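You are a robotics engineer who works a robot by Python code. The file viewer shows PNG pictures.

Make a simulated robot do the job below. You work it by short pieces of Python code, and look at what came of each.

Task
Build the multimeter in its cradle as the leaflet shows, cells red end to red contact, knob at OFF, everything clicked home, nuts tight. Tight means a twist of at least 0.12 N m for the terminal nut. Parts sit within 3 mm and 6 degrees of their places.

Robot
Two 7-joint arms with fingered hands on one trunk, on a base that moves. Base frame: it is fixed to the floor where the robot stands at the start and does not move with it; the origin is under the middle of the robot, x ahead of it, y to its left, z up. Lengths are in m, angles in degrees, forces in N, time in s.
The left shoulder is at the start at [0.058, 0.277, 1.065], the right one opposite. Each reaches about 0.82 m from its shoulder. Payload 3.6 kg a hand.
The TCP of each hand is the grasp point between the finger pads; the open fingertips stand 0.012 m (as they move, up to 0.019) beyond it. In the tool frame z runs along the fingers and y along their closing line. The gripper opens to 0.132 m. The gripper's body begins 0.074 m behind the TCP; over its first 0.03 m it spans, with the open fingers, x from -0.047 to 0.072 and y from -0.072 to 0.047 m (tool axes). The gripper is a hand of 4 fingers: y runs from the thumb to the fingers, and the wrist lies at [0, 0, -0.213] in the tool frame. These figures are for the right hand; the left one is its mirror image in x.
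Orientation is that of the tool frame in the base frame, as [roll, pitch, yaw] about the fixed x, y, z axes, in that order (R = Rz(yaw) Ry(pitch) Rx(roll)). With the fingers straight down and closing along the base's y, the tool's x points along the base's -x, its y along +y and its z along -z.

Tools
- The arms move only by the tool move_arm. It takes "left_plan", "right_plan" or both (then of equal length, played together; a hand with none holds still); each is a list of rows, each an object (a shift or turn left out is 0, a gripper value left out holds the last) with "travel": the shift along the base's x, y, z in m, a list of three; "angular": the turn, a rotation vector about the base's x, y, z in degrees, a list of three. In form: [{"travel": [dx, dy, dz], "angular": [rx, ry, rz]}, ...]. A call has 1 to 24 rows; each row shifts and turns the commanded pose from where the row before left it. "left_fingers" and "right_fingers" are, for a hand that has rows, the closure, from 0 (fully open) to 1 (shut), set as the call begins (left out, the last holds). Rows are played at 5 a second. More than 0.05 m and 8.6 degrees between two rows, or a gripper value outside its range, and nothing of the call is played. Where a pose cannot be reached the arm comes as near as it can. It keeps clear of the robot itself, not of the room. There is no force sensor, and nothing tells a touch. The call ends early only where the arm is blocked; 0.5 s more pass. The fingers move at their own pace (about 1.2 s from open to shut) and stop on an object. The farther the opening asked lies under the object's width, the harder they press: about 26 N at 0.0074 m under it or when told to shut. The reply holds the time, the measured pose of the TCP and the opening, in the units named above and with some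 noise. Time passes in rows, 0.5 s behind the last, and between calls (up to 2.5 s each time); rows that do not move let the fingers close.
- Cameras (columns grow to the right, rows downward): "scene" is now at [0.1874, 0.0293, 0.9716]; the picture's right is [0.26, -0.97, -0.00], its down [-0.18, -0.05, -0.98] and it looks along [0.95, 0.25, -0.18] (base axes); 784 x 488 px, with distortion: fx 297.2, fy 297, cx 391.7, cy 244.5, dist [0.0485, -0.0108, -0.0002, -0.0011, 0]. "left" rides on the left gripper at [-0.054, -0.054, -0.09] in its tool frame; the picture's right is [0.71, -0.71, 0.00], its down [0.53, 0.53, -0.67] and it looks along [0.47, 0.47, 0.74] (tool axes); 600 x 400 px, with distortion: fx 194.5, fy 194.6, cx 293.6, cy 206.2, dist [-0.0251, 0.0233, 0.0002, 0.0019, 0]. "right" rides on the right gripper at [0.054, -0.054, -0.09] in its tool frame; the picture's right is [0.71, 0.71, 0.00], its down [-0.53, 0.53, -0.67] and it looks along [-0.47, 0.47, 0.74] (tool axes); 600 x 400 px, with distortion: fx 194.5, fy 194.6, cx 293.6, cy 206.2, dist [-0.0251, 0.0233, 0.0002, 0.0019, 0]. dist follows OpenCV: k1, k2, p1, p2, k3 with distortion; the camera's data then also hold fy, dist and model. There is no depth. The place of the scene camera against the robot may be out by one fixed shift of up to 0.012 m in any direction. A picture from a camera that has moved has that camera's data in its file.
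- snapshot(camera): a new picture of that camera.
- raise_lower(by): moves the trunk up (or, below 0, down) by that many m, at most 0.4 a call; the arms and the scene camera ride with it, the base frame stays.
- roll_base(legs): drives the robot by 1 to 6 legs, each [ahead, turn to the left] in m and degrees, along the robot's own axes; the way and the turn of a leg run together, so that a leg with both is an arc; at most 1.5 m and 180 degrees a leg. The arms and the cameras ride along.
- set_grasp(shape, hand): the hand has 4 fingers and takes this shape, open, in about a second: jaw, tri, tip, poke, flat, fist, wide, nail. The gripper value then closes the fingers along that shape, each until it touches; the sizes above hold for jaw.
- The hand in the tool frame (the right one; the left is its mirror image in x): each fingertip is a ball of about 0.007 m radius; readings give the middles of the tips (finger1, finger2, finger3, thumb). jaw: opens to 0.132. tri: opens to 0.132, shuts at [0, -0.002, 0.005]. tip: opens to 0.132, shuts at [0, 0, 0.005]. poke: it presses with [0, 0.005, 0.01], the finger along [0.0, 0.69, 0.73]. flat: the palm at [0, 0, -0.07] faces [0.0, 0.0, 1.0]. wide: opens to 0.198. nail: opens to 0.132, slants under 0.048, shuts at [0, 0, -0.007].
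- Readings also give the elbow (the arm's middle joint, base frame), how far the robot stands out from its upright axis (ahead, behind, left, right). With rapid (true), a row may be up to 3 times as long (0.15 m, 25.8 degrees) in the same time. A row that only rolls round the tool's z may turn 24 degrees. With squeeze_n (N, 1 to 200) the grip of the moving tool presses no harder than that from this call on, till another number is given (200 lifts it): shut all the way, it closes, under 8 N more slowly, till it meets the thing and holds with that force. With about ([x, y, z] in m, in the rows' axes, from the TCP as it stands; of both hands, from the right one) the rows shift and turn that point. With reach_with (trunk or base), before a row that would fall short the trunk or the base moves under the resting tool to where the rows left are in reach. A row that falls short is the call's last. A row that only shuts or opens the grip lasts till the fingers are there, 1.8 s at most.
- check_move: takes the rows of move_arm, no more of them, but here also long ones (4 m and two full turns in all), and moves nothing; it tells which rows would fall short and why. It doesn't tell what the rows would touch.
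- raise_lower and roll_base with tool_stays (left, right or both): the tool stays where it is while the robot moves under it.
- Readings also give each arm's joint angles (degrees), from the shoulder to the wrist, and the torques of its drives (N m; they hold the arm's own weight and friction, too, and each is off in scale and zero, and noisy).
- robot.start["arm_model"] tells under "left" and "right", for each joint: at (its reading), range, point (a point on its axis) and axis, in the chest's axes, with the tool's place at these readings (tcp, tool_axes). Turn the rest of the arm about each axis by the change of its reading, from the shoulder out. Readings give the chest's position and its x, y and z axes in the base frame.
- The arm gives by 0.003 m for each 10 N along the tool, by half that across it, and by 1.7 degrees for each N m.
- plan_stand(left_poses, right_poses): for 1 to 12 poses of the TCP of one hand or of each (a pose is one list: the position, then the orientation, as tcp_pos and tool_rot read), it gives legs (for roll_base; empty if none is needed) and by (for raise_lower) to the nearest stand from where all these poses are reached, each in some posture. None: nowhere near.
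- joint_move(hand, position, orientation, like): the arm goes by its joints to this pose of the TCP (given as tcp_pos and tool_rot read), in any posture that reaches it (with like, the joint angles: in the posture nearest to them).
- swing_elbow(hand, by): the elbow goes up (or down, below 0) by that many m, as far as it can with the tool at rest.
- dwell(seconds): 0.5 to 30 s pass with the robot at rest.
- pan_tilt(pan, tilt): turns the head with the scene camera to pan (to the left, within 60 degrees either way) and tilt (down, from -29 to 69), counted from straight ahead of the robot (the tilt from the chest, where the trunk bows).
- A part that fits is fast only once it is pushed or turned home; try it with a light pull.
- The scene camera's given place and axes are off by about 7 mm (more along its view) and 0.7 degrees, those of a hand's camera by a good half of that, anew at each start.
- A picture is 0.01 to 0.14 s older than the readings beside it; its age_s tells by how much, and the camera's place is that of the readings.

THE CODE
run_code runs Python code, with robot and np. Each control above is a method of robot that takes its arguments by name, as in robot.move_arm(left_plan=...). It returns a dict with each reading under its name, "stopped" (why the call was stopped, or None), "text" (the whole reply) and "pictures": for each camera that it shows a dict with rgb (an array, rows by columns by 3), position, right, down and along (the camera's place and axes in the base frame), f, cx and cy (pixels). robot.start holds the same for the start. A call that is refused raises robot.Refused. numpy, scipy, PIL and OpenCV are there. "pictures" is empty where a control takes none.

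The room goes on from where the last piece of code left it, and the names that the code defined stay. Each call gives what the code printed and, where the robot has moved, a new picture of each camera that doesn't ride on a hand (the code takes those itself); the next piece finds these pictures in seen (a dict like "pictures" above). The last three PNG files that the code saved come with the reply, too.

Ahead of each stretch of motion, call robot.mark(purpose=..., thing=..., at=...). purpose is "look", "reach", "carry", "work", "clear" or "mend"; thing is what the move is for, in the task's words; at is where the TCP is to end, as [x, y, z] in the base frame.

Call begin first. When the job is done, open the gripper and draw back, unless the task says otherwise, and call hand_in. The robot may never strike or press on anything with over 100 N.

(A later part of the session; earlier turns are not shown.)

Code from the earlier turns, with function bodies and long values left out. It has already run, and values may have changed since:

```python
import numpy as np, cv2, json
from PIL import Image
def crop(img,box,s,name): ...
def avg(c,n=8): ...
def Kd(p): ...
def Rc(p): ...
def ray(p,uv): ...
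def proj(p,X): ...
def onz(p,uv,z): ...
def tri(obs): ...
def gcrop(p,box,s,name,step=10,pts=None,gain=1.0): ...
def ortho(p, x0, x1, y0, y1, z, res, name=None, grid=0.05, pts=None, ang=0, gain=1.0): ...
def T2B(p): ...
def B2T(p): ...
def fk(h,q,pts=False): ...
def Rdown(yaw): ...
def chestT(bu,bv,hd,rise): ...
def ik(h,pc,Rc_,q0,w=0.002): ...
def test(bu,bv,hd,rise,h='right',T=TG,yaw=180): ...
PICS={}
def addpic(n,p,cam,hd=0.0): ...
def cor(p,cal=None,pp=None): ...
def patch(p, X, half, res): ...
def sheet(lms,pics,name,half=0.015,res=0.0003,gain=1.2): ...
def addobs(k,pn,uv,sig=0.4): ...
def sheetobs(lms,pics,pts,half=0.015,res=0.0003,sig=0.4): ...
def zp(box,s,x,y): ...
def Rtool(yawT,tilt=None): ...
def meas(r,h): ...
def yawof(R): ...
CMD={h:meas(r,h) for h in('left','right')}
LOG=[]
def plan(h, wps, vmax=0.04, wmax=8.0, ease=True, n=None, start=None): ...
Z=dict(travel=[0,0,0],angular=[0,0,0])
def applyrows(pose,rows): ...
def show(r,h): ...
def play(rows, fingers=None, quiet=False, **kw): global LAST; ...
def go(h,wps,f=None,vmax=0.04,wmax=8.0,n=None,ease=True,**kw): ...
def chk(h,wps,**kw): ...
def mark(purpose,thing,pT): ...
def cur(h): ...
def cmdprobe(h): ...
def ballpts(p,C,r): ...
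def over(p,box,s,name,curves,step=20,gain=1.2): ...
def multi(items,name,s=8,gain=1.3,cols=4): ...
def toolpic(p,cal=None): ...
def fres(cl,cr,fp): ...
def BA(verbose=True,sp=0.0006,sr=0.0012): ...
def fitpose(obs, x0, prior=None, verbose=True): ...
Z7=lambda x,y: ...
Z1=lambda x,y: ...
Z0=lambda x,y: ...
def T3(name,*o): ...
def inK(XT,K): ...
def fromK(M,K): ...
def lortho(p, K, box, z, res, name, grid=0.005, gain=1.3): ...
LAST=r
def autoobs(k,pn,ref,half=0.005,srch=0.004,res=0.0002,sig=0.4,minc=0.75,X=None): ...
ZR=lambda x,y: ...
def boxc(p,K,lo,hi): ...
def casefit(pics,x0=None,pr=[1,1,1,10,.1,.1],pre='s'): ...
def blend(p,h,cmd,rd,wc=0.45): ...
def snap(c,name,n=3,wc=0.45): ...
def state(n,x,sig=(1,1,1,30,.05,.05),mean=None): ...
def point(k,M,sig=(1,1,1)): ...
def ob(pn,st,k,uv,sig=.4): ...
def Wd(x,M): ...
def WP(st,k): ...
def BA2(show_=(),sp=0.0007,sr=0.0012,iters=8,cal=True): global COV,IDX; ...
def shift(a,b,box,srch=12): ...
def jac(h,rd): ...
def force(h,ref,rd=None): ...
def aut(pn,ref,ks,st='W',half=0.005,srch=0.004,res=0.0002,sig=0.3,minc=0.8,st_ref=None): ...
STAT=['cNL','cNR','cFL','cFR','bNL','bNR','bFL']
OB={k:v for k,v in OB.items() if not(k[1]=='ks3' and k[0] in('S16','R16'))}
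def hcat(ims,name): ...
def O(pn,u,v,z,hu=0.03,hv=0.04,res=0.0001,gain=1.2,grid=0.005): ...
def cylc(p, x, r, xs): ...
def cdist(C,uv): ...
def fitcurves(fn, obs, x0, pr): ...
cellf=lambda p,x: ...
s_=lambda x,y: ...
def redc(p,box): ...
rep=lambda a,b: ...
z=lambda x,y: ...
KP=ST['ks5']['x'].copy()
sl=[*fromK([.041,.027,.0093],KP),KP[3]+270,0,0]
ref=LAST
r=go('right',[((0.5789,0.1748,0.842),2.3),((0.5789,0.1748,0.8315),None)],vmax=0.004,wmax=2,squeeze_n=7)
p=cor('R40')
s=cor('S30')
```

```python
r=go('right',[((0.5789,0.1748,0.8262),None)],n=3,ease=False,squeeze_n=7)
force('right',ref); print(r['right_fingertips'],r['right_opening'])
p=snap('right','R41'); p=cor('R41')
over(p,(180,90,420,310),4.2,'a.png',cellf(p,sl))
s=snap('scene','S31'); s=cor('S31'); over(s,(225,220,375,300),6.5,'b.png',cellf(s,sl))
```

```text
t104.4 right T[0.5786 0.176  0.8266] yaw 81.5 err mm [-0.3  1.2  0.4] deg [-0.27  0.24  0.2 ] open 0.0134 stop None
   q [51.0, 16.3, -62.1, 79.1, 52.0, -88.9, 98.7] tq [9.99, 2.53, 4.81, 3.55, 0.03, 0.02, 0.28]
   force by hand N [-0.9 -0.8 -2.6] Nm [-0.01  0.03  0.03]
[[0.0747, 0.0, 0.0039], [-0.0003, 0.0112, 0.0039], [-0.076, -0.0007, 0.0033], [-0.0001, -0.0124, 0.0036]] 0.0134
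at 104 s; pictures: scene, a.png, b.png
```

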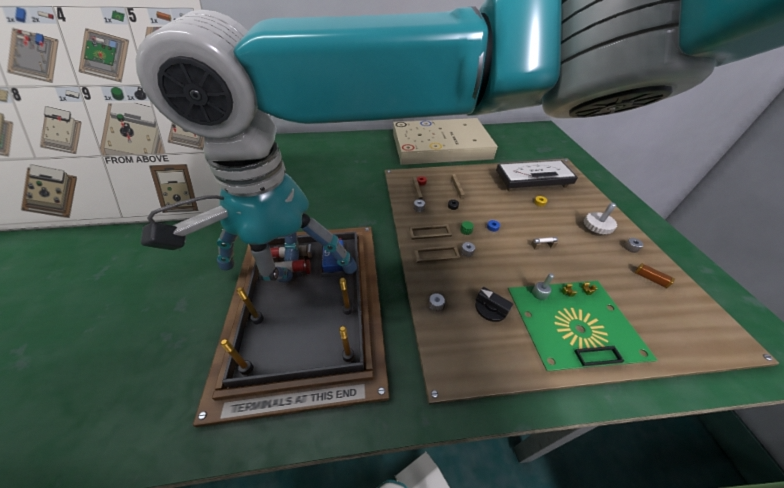

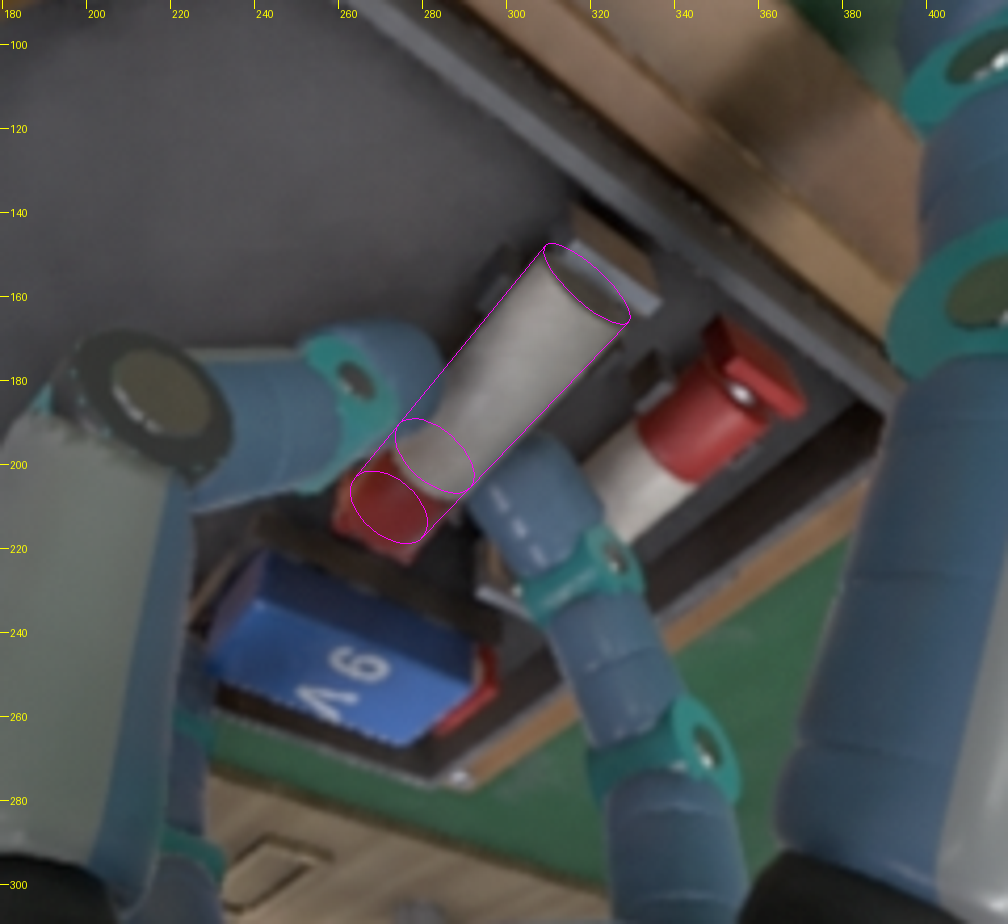

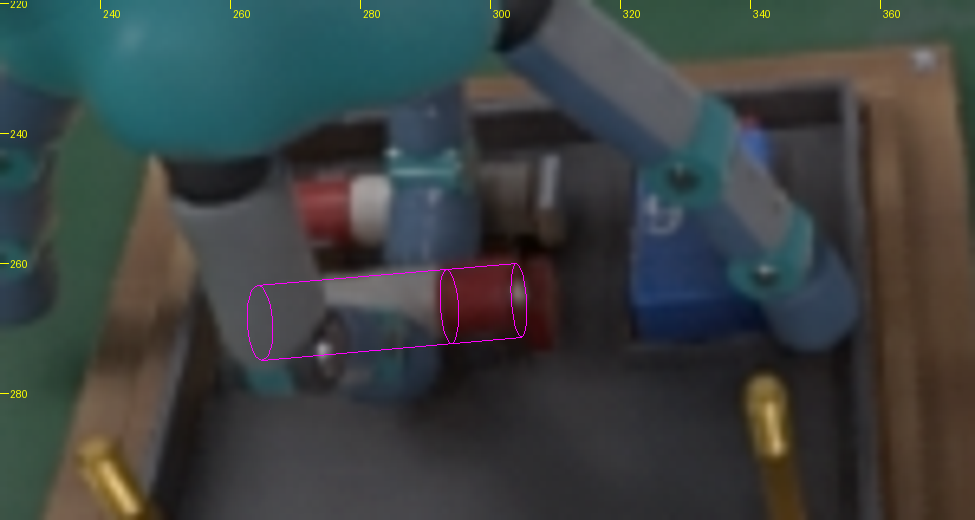

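```python
mark('work','second cell',(0.5795,0.1795,0.843))
r=play({'right':[Z]},{'right':0.835},squeeze_n=7)
print(r['right_fingertips'],r['right_opening'])
p=snap('right','R42'); p=cor('R42')
over(p,(180,90,420,310),4.2,'a.png',cellf(p,sl))
```

```text
t105.7 right T[0.5784 0.1759 0.8263] yaw 81.5 err mm [-0.5  1.1  0.1] deg [-0.27  0.24  0.2 ] open 0.0213 stop None
   q [51.0, 16.3, -62.1, 79.0, 51.9, -88.8, 98.7] tq [11.17, 3.18, 5.51, 3.13, -0.47, 0.33, 0.27]
[[0.0747, 0.0, 0.0039], [0.0, 0.0131, 0.0031], [-0.076, -0.0007, 0.0033], [-0.0005, -0.0163, 0.0055]] 0.0213
at 106 s; pictures: scene, a.png
```

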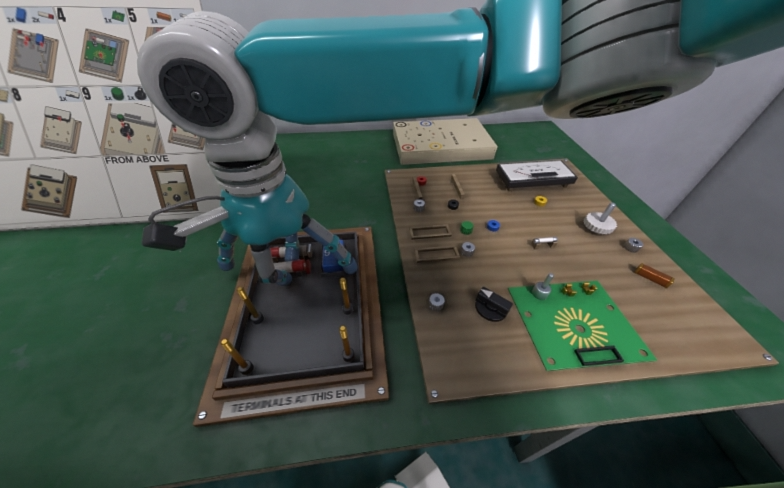

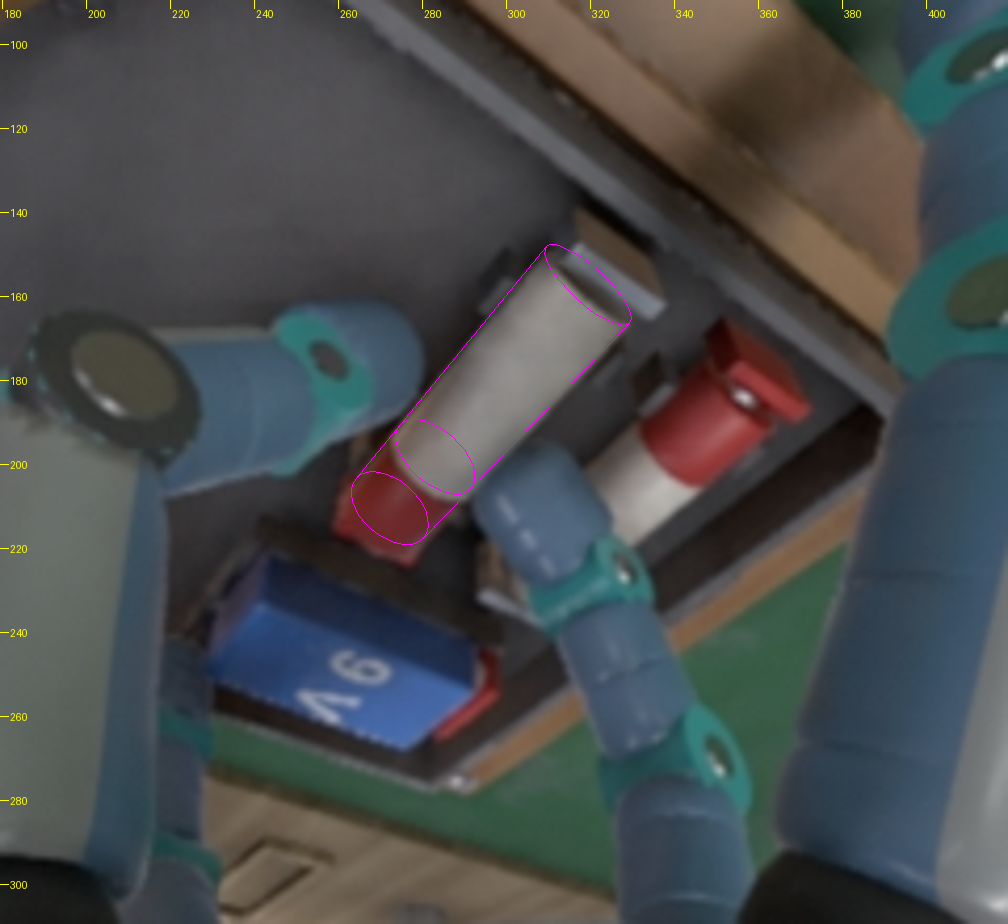

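```python
r=go('right',[((0.5783,0.1750,0.833),None),((0.5797,0.179,0.845),None)],vmax=0.005,squeeze_n=200)
print(r['right_fingertips'],r['right_opening'])
p=snap('right','R43'); p=cor('R43')
over(p,(180,90,420,310),4.2,'a.png',cellf(p,sl))
s=snap('scene','S32'); s=cor('S32'); over(s,(225,220,375,300),6.5,'b.png',cellf(s,sl))
for c,l in LOG[-22:]:
    if 'right' in c: print(l['t'],B2T(c['right'][0]).round(4),round(yawof(c['right'][1])),l['right_opening'],l['right_joint torques'][:4])
```

```text
t107.4 right T[0.5806 0.1788 0.8438] yaw 81.4 err mm [ 0.9 -0.2 -1.2] deg [-0.25  0.34  0.1 ] open 0.0201 stop None
   q [52.2, 16.6, -60.9, 80.6, 52.9, -91.0, 99.4] tq [11.34, 1.74, 5.52, 3.62, -0.12, 0.27, 0.24]
[[0.0947, -0.0001, -0.0083], [0.0011, 0.0166, 0.0049], [-0.0949, -0.0002, -0.008], [-0.0006, -0.0172, 0.0061]] 0.0201
74.6 [ 0.6932 -0.2975  0.8165] -89 0.0248 [5.25, 10.41, 4.93, 1.2]
75.3 [ 0.6932 -0.2975  0.8165] -89 0.0096 [4.87, 9.93, 4.43, 1.02]
76.7 [ 0.6925 -0.2975  0.85  ] -89 0.0115 [5.8, 11.16, 5.8, 0.52]
80.2 [0.6087 0.1742 0.847 ] -89 0.0115 [12.3, 4.17, 6.09, 2.54]
81.9 [0.6104 0.1754 0.8239] -89 0.0114 [12.52, 3.39, 5.59, 1.53]
82.4 [0.6094 0.1756 0.8201] -89 0.0115 [10.48, 3.16, 4.82, 1.01]
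83.3 [0.6094 0.1756 0.8276] -89 0.0114 [13.32, 4.06, 6.54, 2.21]
83.8 [0.6094 0.1756 0.8233] -89 0.0115 [12.56, 3.18, 5.29, 1.23]
84.9 [0.6094 0.1756 0.8233] -89 0.0192 [12.95, 4.3, 5.79, 1.54]
86.0 [0.6094 0.1771 0.8461] -89 0.0196 [13.1, 3.4, 6.16, 1.9]
87.3 [0.6094 0.1771 0.8461] -89 0.0 [12.87, 3.7, 6.2, 2.25]
88.7 [0.6084 0.1753 0.8285] -89 0.0 [6.68, 4.23, 1.79, 0.02]
90.0 [0.6084 0.1761 0.8845] -89 0.0 [12.53, 4.1, 6.18, 1.82]
92.8 [ 0.6441 -0.1797  0.8645] -107 0.0233 [6.8, 9.3, 5.58, 1.69]
94.9 [ 0.6446 -0.1822  0.8178] -124 0.0239 [5.73, 9.53, 4.9, 2.16]
95.6 [ 0.6446 -0.1822  0.8178] -124 0.011 [6.41, 9.27, 5.06, 1.76]
97.1 [ 0.6446 -0.1822  0.8728] -124 0.0134 [6.91, 9.07, 5.97, 1.51]
102.0 [0.5803 0.1756 0.846 ] 79 0.0133 [11.55, 2.65, 5.57, 4.0]
103.5 [0.5789 0.1748 0.8315] 81 0.0133 [11.46, 1.73, 5.68, 3.64]
104.4 [0.5789 0.1748 0.8262] 81 0.0134 [9.99, 2.53, 4.81, 3.55]
105.7 [0.5789 0.1748 0.8262] 81 0.0213 [11.17, 3.18, 5.51, 3.13]
107.4 [0.5797 0.179  0.845 ] 81 0.0201 [11.34, 1.74, 5.52, 3.62]
at 107 s; pictures: scene, a.png, b.png
```

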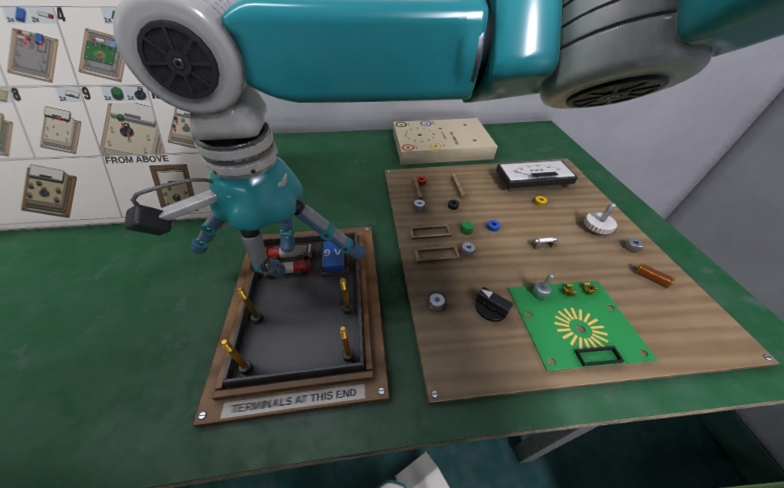

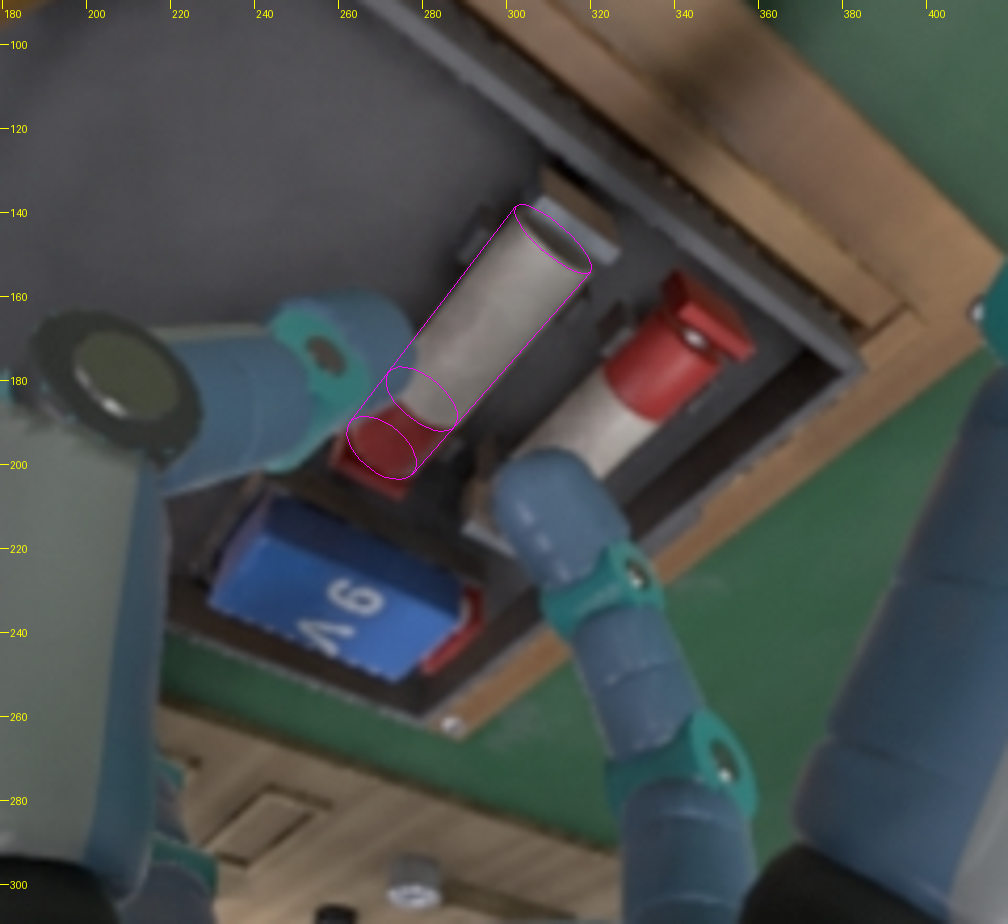

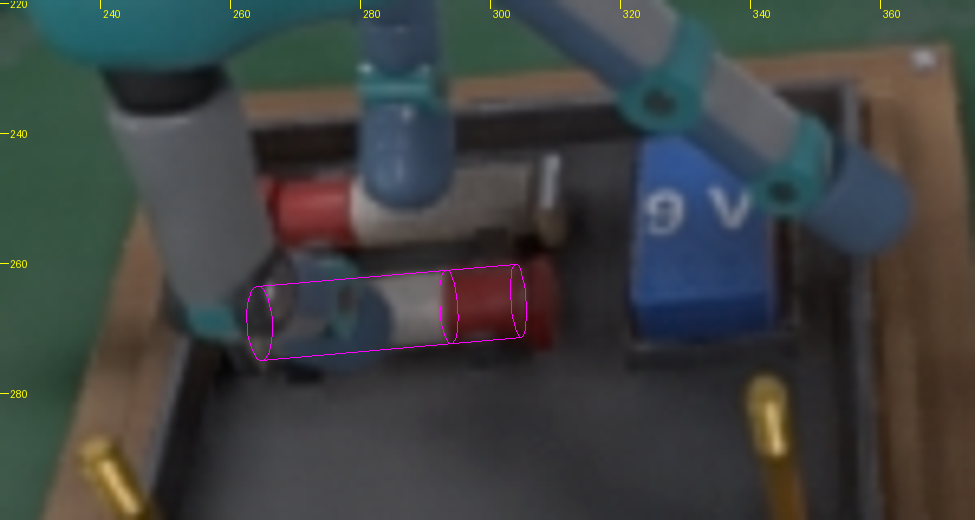

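```python
ref=LAST
mark('work','second cell',(0.5797,0.178,0.830))
rows=plan('right',[((0.5797,0.179,0.8425),None)],n=2,ease=False); st=applyrows(CMD['right'],rows)
rows+=plan('right',[((0.5797,0.178,0.830),None)],n=4,ease=False,start=st)
r=play({'right':rows},{'right':1.0},squeeze_n=200)
force('right',ref); print(r['right_fingertips'],r['right_opening'])
p=snap('right','R44',wc=0); p=cor('R44')
over(p,(180,90,420,310),4.2,'a.png',cellf(p,sl))
s=snap('scene','S33'); s=cor('S33'); gcrop(s,(490,255,670,385),6,'b.png',10)
```

```text
t109.1 right T[0.5796 0.1795 0.8366] yaw 81.6 err mm [-0.1  1.5  6.6] deg [ 0.2  -0.03  0.3 ] open 0.0 stop None
   q [52.3, 16.5, -62.2, 79.5, 53.2, -89.2, 99.3] tq [6.95, 3.29, 2.57, 0.96, -0.14, 0.43, 0.27]
   force by hand N [  1.2   0.3 -12.9] Nm [ 0.05  0.16 -0.04]
[[0.0926, 0.0004, -0.0054], [0.0004, 0.0078, 0.0059], [-0.0905, -0.0003, -0.0041], [-0.0004, -0.0032, 0.0054]] 0.0
at 109 s; pictures: scene, a.png, b.png
```

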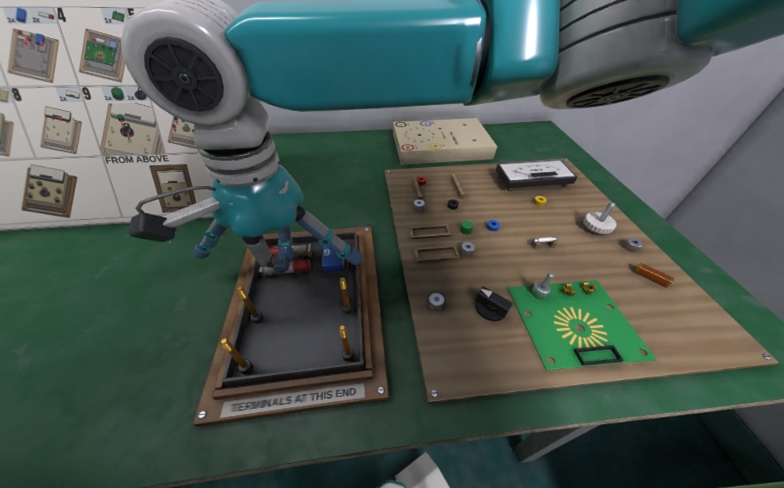

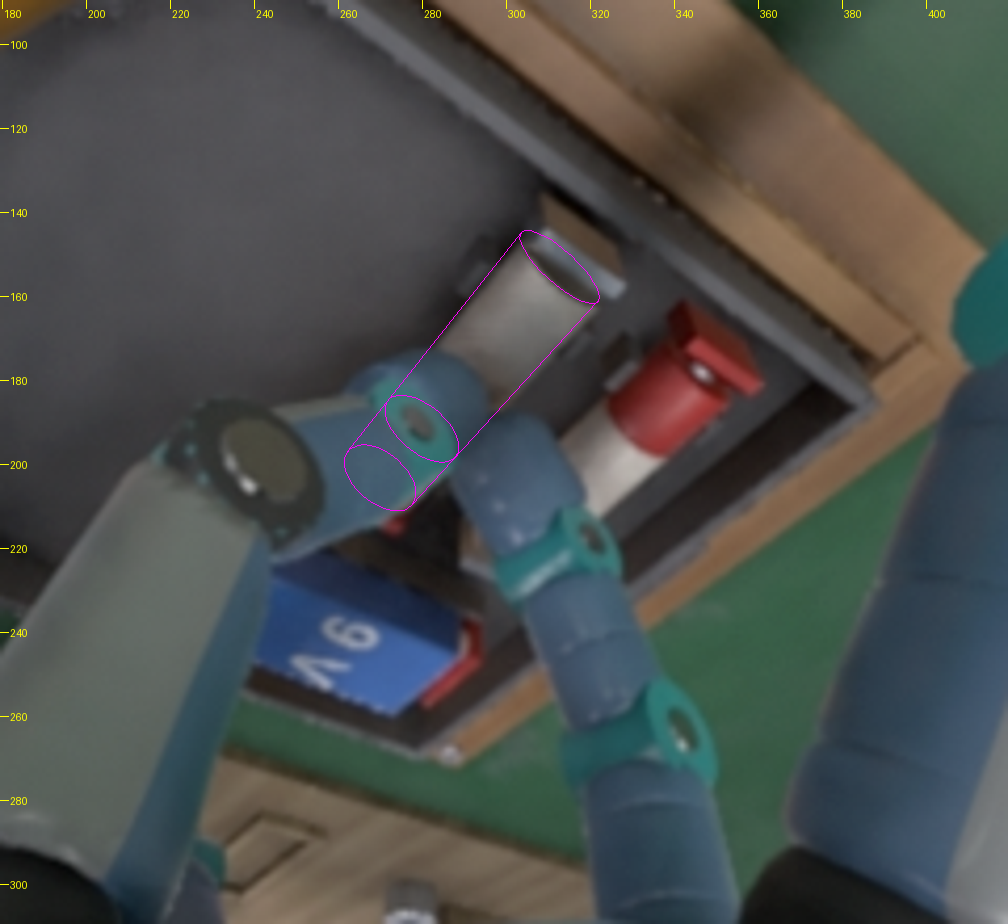

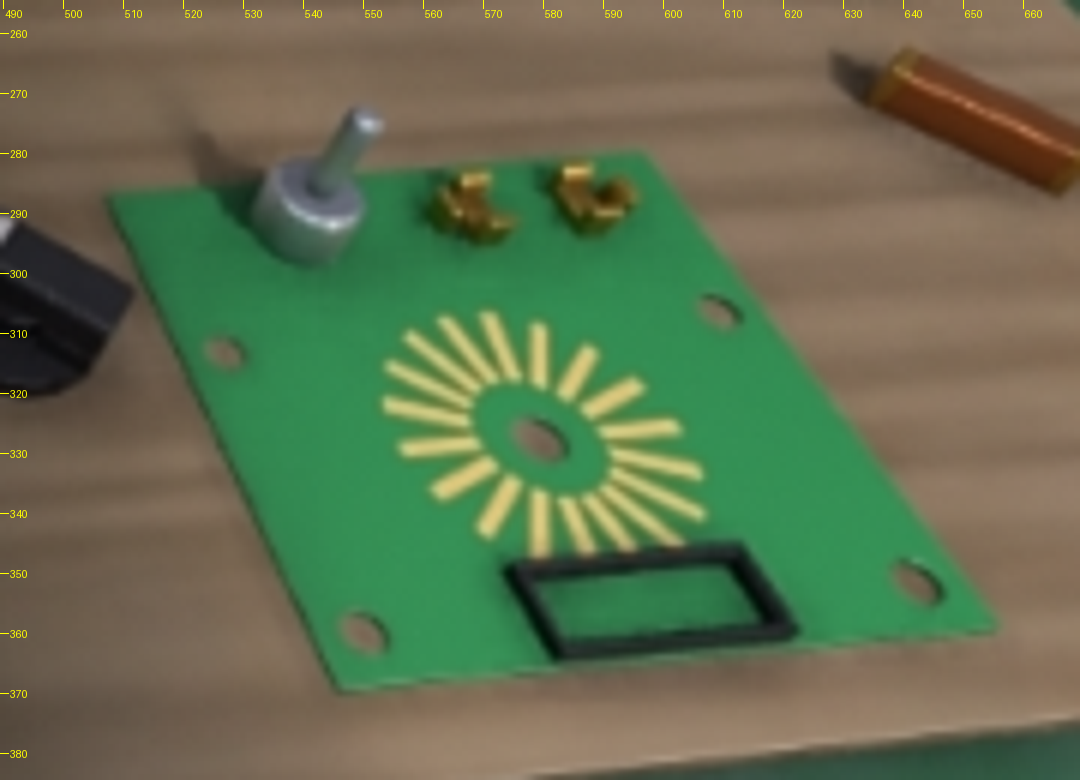

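```python
print(aut('S33','S18',STAT)); print(aut('S33','S28',['qC','qNL','qNR','qFL','qFR']))
print(sorted({n for (n,st,k) in OB if k=='qC'}))
for n in PICS:
    if n[0]=='R':
        p=cor(n); X=T2B([0.515,-0.132,0.815]); uv=proj(p,X)
        if 0<uv[0]<600 and 0<uv[1]<400: print(n,uv.round(),B2T(p['position']).round(3),round(np.linalg.norm(p['position']-X),3))
```

```text
{'cNL': [-0.1, 0.1], 'cNR': [-0.1, 0.3], 'cFR': [-0.7, 0.3], 'bNL': [-0.1, 0.0], 'bNR': [-0.1, -0.0], 'bFL': [-0.0, 0.3]}
{}
['R4', 'S18', 'S27', 'S8', 'S9']
R0 [213. 161.] [ 0.22  -0.113  1.226] 0.507
R1 [233. 129.] [ 0.22  -0.113  1.427] 0.68
R4 [163. 222.] [ 0.519 -0.347  0.963] 0.261
R5 [133. 261.] [ 0.519 -0.347  0.913] 0.237
R13 [291. 285.] [ 0.73  -0.347  0.961] 0.337
R20 [293. 285.] [ 0.732 -0.344  0.961] 0.337
R21 [290. 320.] [ 0.734 -0.346  0.91 ] 0.321
R22 [291. 292.] [ 0.734 -0.345  0.949] 0.334
R23 [292. 324.] [ 0.744 -0.352  0.908] 0.331
R24 [293. 324.] [ 0.744 -0.352  0.908] 0.33
R25 [293. 323.] [ 0.743 -0.351  0.909] 0.33
R26 [293. 301.] [ 0.744 -0.351  0.939] 0.34
R35 [370. 239.] [ 0.676 -0.248  0.953] 0.242
R36 [425. 259.] [ 0.655 -0.256  0.908] 0.209
R37 [399. 215.] [ 0.655 -0.256  0.962] 0.238
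R38 [137. 299.] [0.542 0.241 0.934] 0.392
R39 [138. 299.] [0.541 0.24  0.935] 0.392
R40 [123. 307.] [0.537 0.238 0.92 ] 0.385
R41 [120. 310.] [0.537 0.238 0.916] 0.384
R42 [120. 310.] [0.537 0.238 0.915] 0.384
R43 [128. 297.] [0.538 0.241 0.934] 0.392
R44 [123. 304.] [0.537 0.241 0.927] 0.39
at 109 s; pictures: none, as the robot has not moved
```

```python
print(aut('S33','S18',['qC','qNL','qNR','qFL','qFR']))
BA2(['S33'])
hcat([O(n,0.477,-0.157,0.8081,0.06,0.07,0.00022) for n in ['S33','R4']],'a.png')
ims=[]
for n,hw in [('R4',32),('R36',40),('R35',35)]:
    p=cor(n); uv=proj(p,T2B([0.515,-0.150,0.82])).round().astype(int)
    ims.append(gcrop(p,(uv[0]-hw,uv[1]-hw,uv[0]+hw,uv[1]+hw),260/hw,'tmp.jpg',10,gain=1.2))
hcat(ims,'b.png')
```

```text
{'qC': [-0.0, 0.1], 'qNL': [-0.1, 0.0], 'qNR': [-0.1, 0.3]}
S33 W rms 0.12
   pp [ 0.01 -0.01 -0.  ] [ 0.  -0.2  0. ]
at 109 s; pictures: a.png, b.png
```

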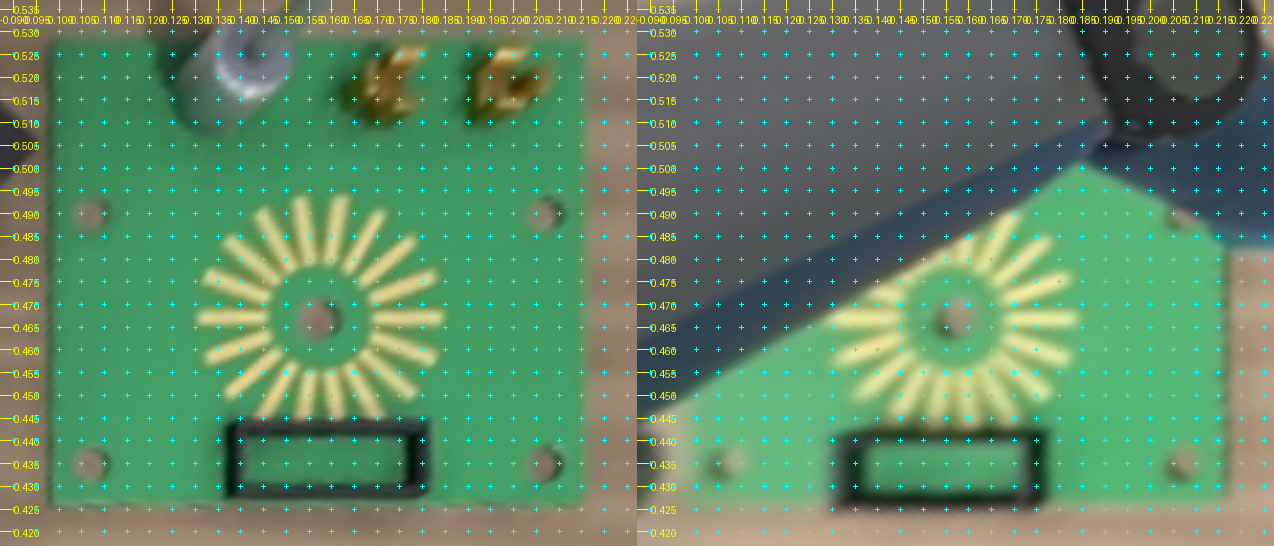

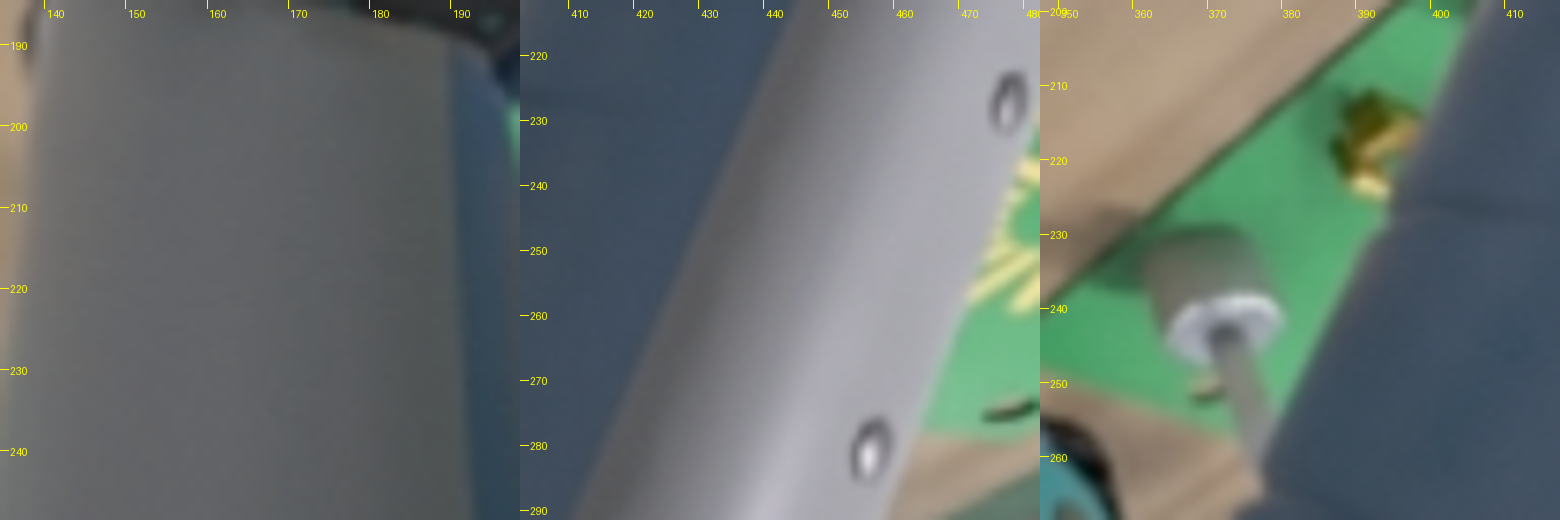

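```python
def vcyl(p,c,r,z0,z1):
    # vertical cylinder at T (u,v), curves: bottom ring, top ring, two sides
    return cylc(p,np.array([c[0],c[1],z0,0,0,-90.]),r,[0,z1-z0])
def ovi(n,X,hw,curves,size=520,step=10,gain=1.2):
    p=cor(n); uv=proj(p,T2B(X)).round().astype(int); hw=np.broadcast_to(hw,2)
    over(p,(uv[0]-hw[0],uv[1]-hw[1],uv[0]+hw[0],uv[1]+hw[1]),size/2/hw[1],'tmp.jpg',curves(p) if curves else [],step,gain); return Image.open('tmp.jpg').copy()
pot=(0.5148,-0.1345)
cv=lambda p:vcyl(p,pot,0.008,0.8081,0.8211)+vcyl(p,pot,0.003,0.8211,0.846)
hcat([ovi(n,[*pot,0.822],hw,cv) for n,hw in [('S33',20),('R35',24),('R37',24)]],'a.png')
# posts & bosses
D=fromK([[-0.026,0.05,0]],KP)[0]; B=fromK([[-0.026,-0.05,0]],KP)[0]
cv2_=lambda p:vcyl(p,D,0.0055,0.8127,0.8187)+vcyl(p,D,0.003,0.8187,0.871)
hcat([ovi(n,[*D[:2],0.825],hw,cv2_) for n,hw in [('S33',22),('R38',40),('R43',40)]],'b.png')
```

```text
at 109 s; pictures: a.png, b.png
```

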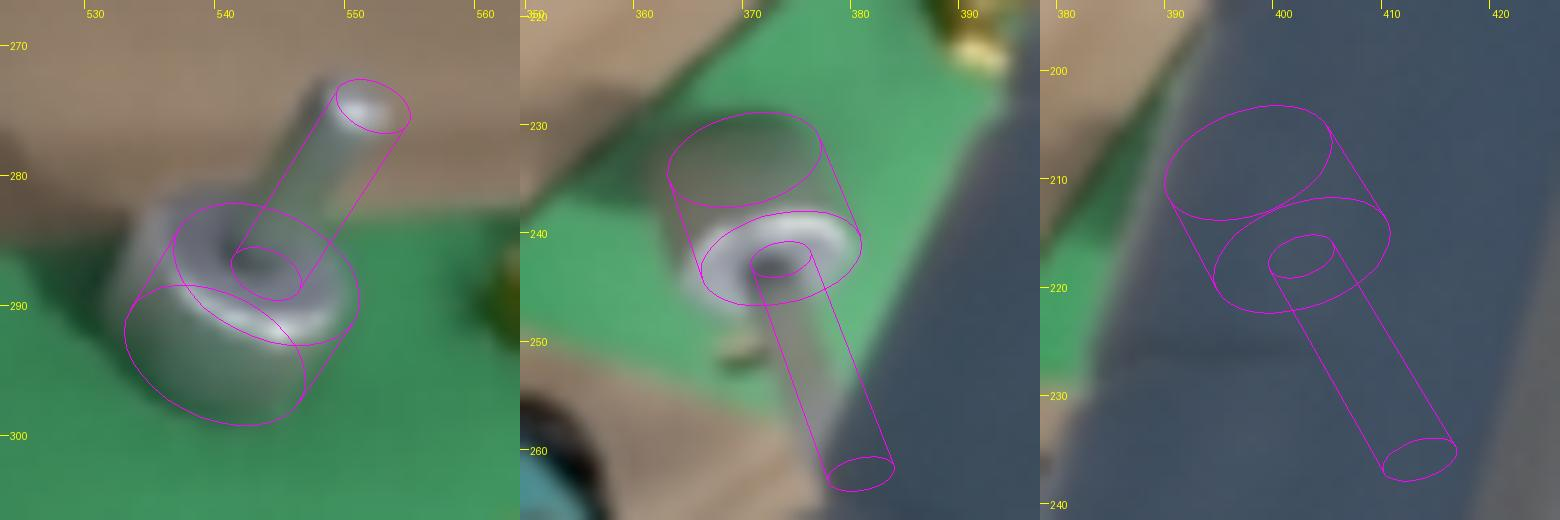

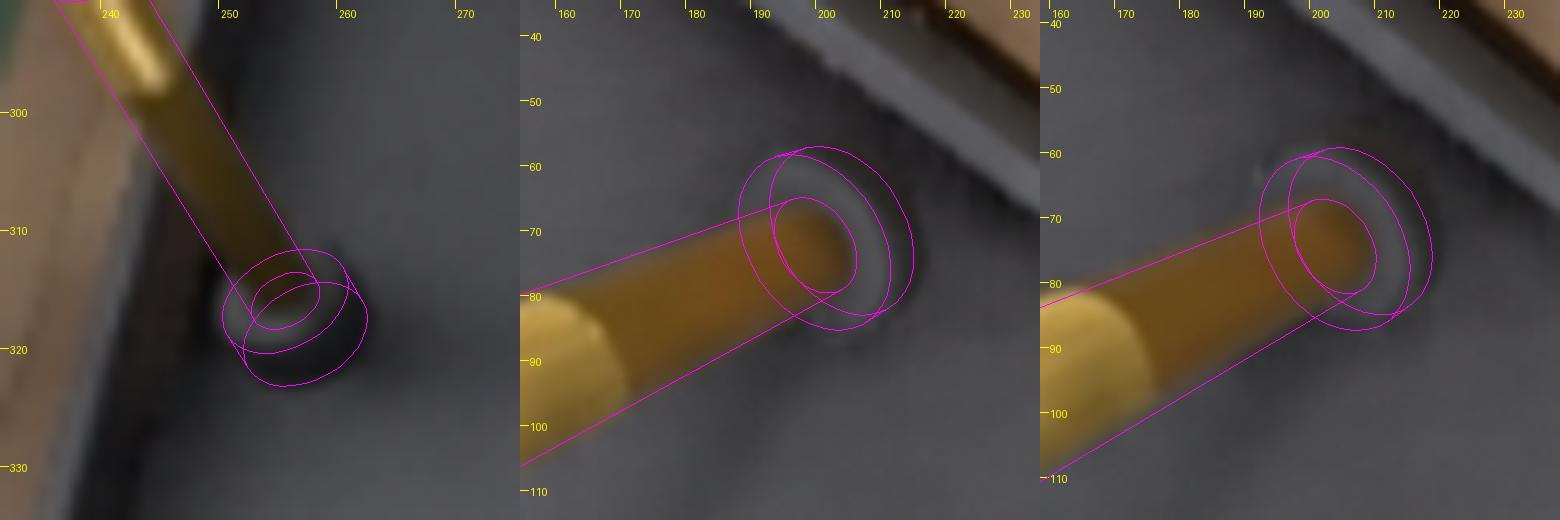

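```python
mark('reach','circuit board',(0.5158,-0.133,0.8215))
wps=[((0.578,0.176,0.868),None),((0.565,0.12,0.90),20),((0.525,-0.08,0.895),65),((0.5158,-0.133,0.872),Rtool(180))]
chk('right',wps)
r=go('right',wps,f=0.4,vmax=0.04,wmax=8)
r=robot.set_grasp(shape='jaw',hand='right'); LAST=r; show(r,'right'); print(r['right_fingertips'])
p=snap('right','R45'); s=snap('scene','S34')
Image.fromarray(p['rgb']).resize((1200,800),Image.BICUBIC).save('a.png')
```

```text
every row is in reach
right fingertips at the last pose, as now bent (base frame): [[0.44, -0.062, 0.877], [0.529, -0.04, 0.866], [0.62, -0.033, 0.876], [0.531, -0.05, 0.866]]
t112.7 right T[ 0.5153 -0.1324  0.8717] yaw -179.9 err mm [-0.5  0.6 -0.3] deg [0.1 0.1 0.1] open 0.0792 stop None
   q [36.4, 75.8, -73.2, 139.4, 53.7, -73.1, 11.4] tq [5.02, 7.34, 4.3, 3.03, -0.14, 0.16, 0.28]
t113.6 right T[ 0.5154 -0.1323  0.8716] yaw 179.8 err mm [-0.4  0.7 -0.4] deg [ 0.2 -0.  -0.2] open 0.1287 stop None
   q [36.4, 75.7, -73.2, 139.3, 53.8, -73.2, 11.6] tq [5.66, 7.44, 4.56, 3.2, -0.04, 0.19, 0.26]
[[0.0739, -0.0006, 0.0049], [0.0, 0.0718, 0.0049], [-0.0739, 0.0, 0.0045], [0.0003, -0.0707, 0.0052]]
at 114 s; pictures: scene, a.png
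```

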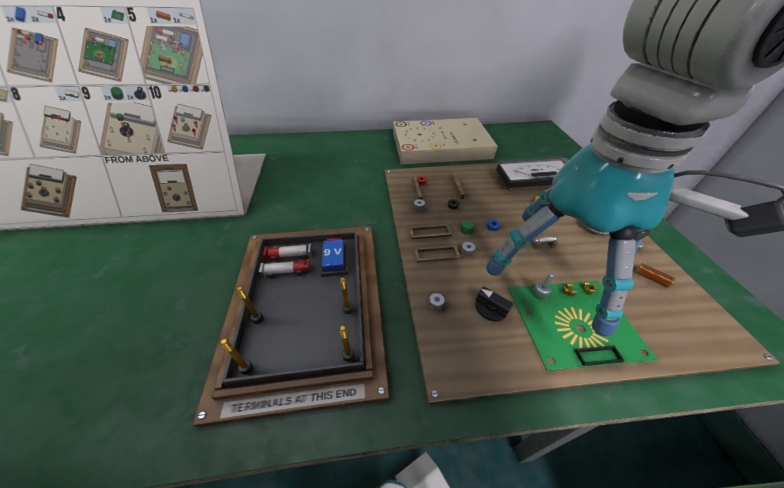

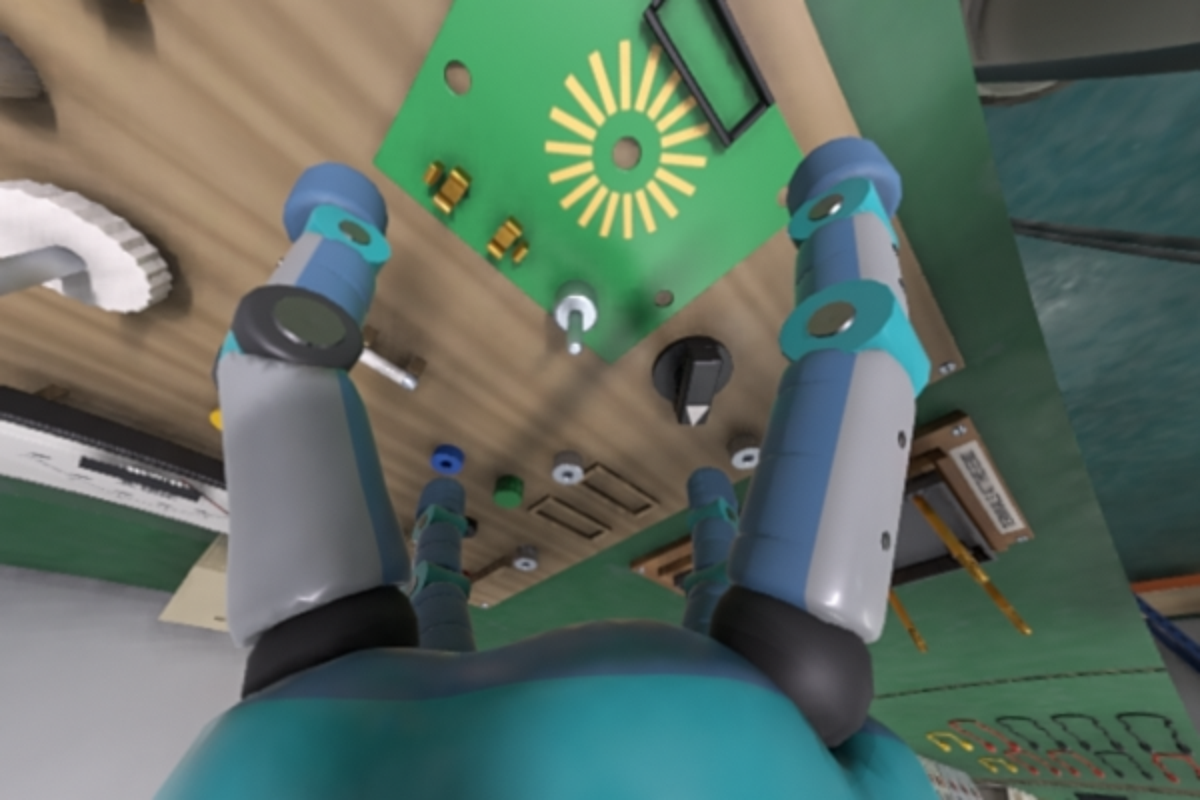

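```python
Q=['qC','qNL','qNR','qFL','qFR']
print(aut('S34','S18',STAT)); print(aut('S34','S18',Q))
state('ks6',KP.copy(),(.003,.003,.0005,2,.05,.05)); print(aut('S34','S18',['p+1','A','B','C','D'],'ks6',st_ref='ks3',half=.004))
print(aut('R45','S18',STAT,minc=0.7)); print(aut('R45','S18',Q,minc=.7))
BA2(['S34','R45','ks6']+Q)
hcat([O('R45',0.477,-0.157,0.8081,0.06,0.07,0.00013)],'a.png')
pot=(0.5158,-0.133)
cv=lambda p:vcyl(p,pot,0.0085,0.8081,0.8211)+vcyl(p,pot,0.0028,0.8211,0.846)
hcat([ovi(n,[*pot,0.822],hw,cv) for n,hw in [('S34',20),('R35',24),('R45',28)]],'b.png')
```

```text
{'cNL': [-0.2, 0.0], 'cNR': [-0.2, 0.0], 'cFL': [0.5, 0.2], 'cFR': [-0.5, 0.1], 'bNL': [-0.1, -0.2], 'bNR': [-0.1, -0.4], 'bFL': [-0.9, -0.1]}
{'qC': [-0.1, -0.0], 'qNL': [-0.2, -0.1], 'qNR': [-0.2, -0.2]}
{'A': [-0.1, -0.2], 'B': [-0.1, -0.4], 'C': [0.1, -0.0], 'D': [-0.1, -0.2]}
{'cNL': [-1.7, 3.5], 'cNR': [-1.3, 1.9], 'cFR': [-1.1, 0.7], 'bNL': [-1.0, 1.7], 'bFL': [-1.1, 0.4]}
{}
S34 W rms 0.13
S34 ks6 {'A': [0.0, 0.0], 'B': [-0.1, 0.0], 'C': [0.0, 0.0], 'D': [0.0, -0.1]}
   pp [ 0.   -0.02  0.  ] [ 0.1  0.  -0.2]
R45 W rms 0.19
   pp [-0.04 -0.08 -0.05] [ 0.5 -0.2 -0.3]
state ks6 [0.539  0.152  0.8106] [ 0.68 -0.02  0.05] +- [0.4 0.4 0.5] [0.19 0.05 0.05]
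point qC [ 0.4668 -0.157   0.8081] +- [0.3 0.3 0.6]
point qNL [ 0.4348 -0.107   0.8081] +- [0.3 0.3 0.6]
point qNR [ 0.4348 -0.207   0.808 ] +- [0.3 0.3 0.6]
point qFL [ 0.4897 -0.1071  0.8081] +- [0.6 0.6 0.6]
point qFR [ 0.4895 -0.2067  0.8081] +- [0.6 0.7 0.6]
at 114 s; pictures: a.png, b.png
```

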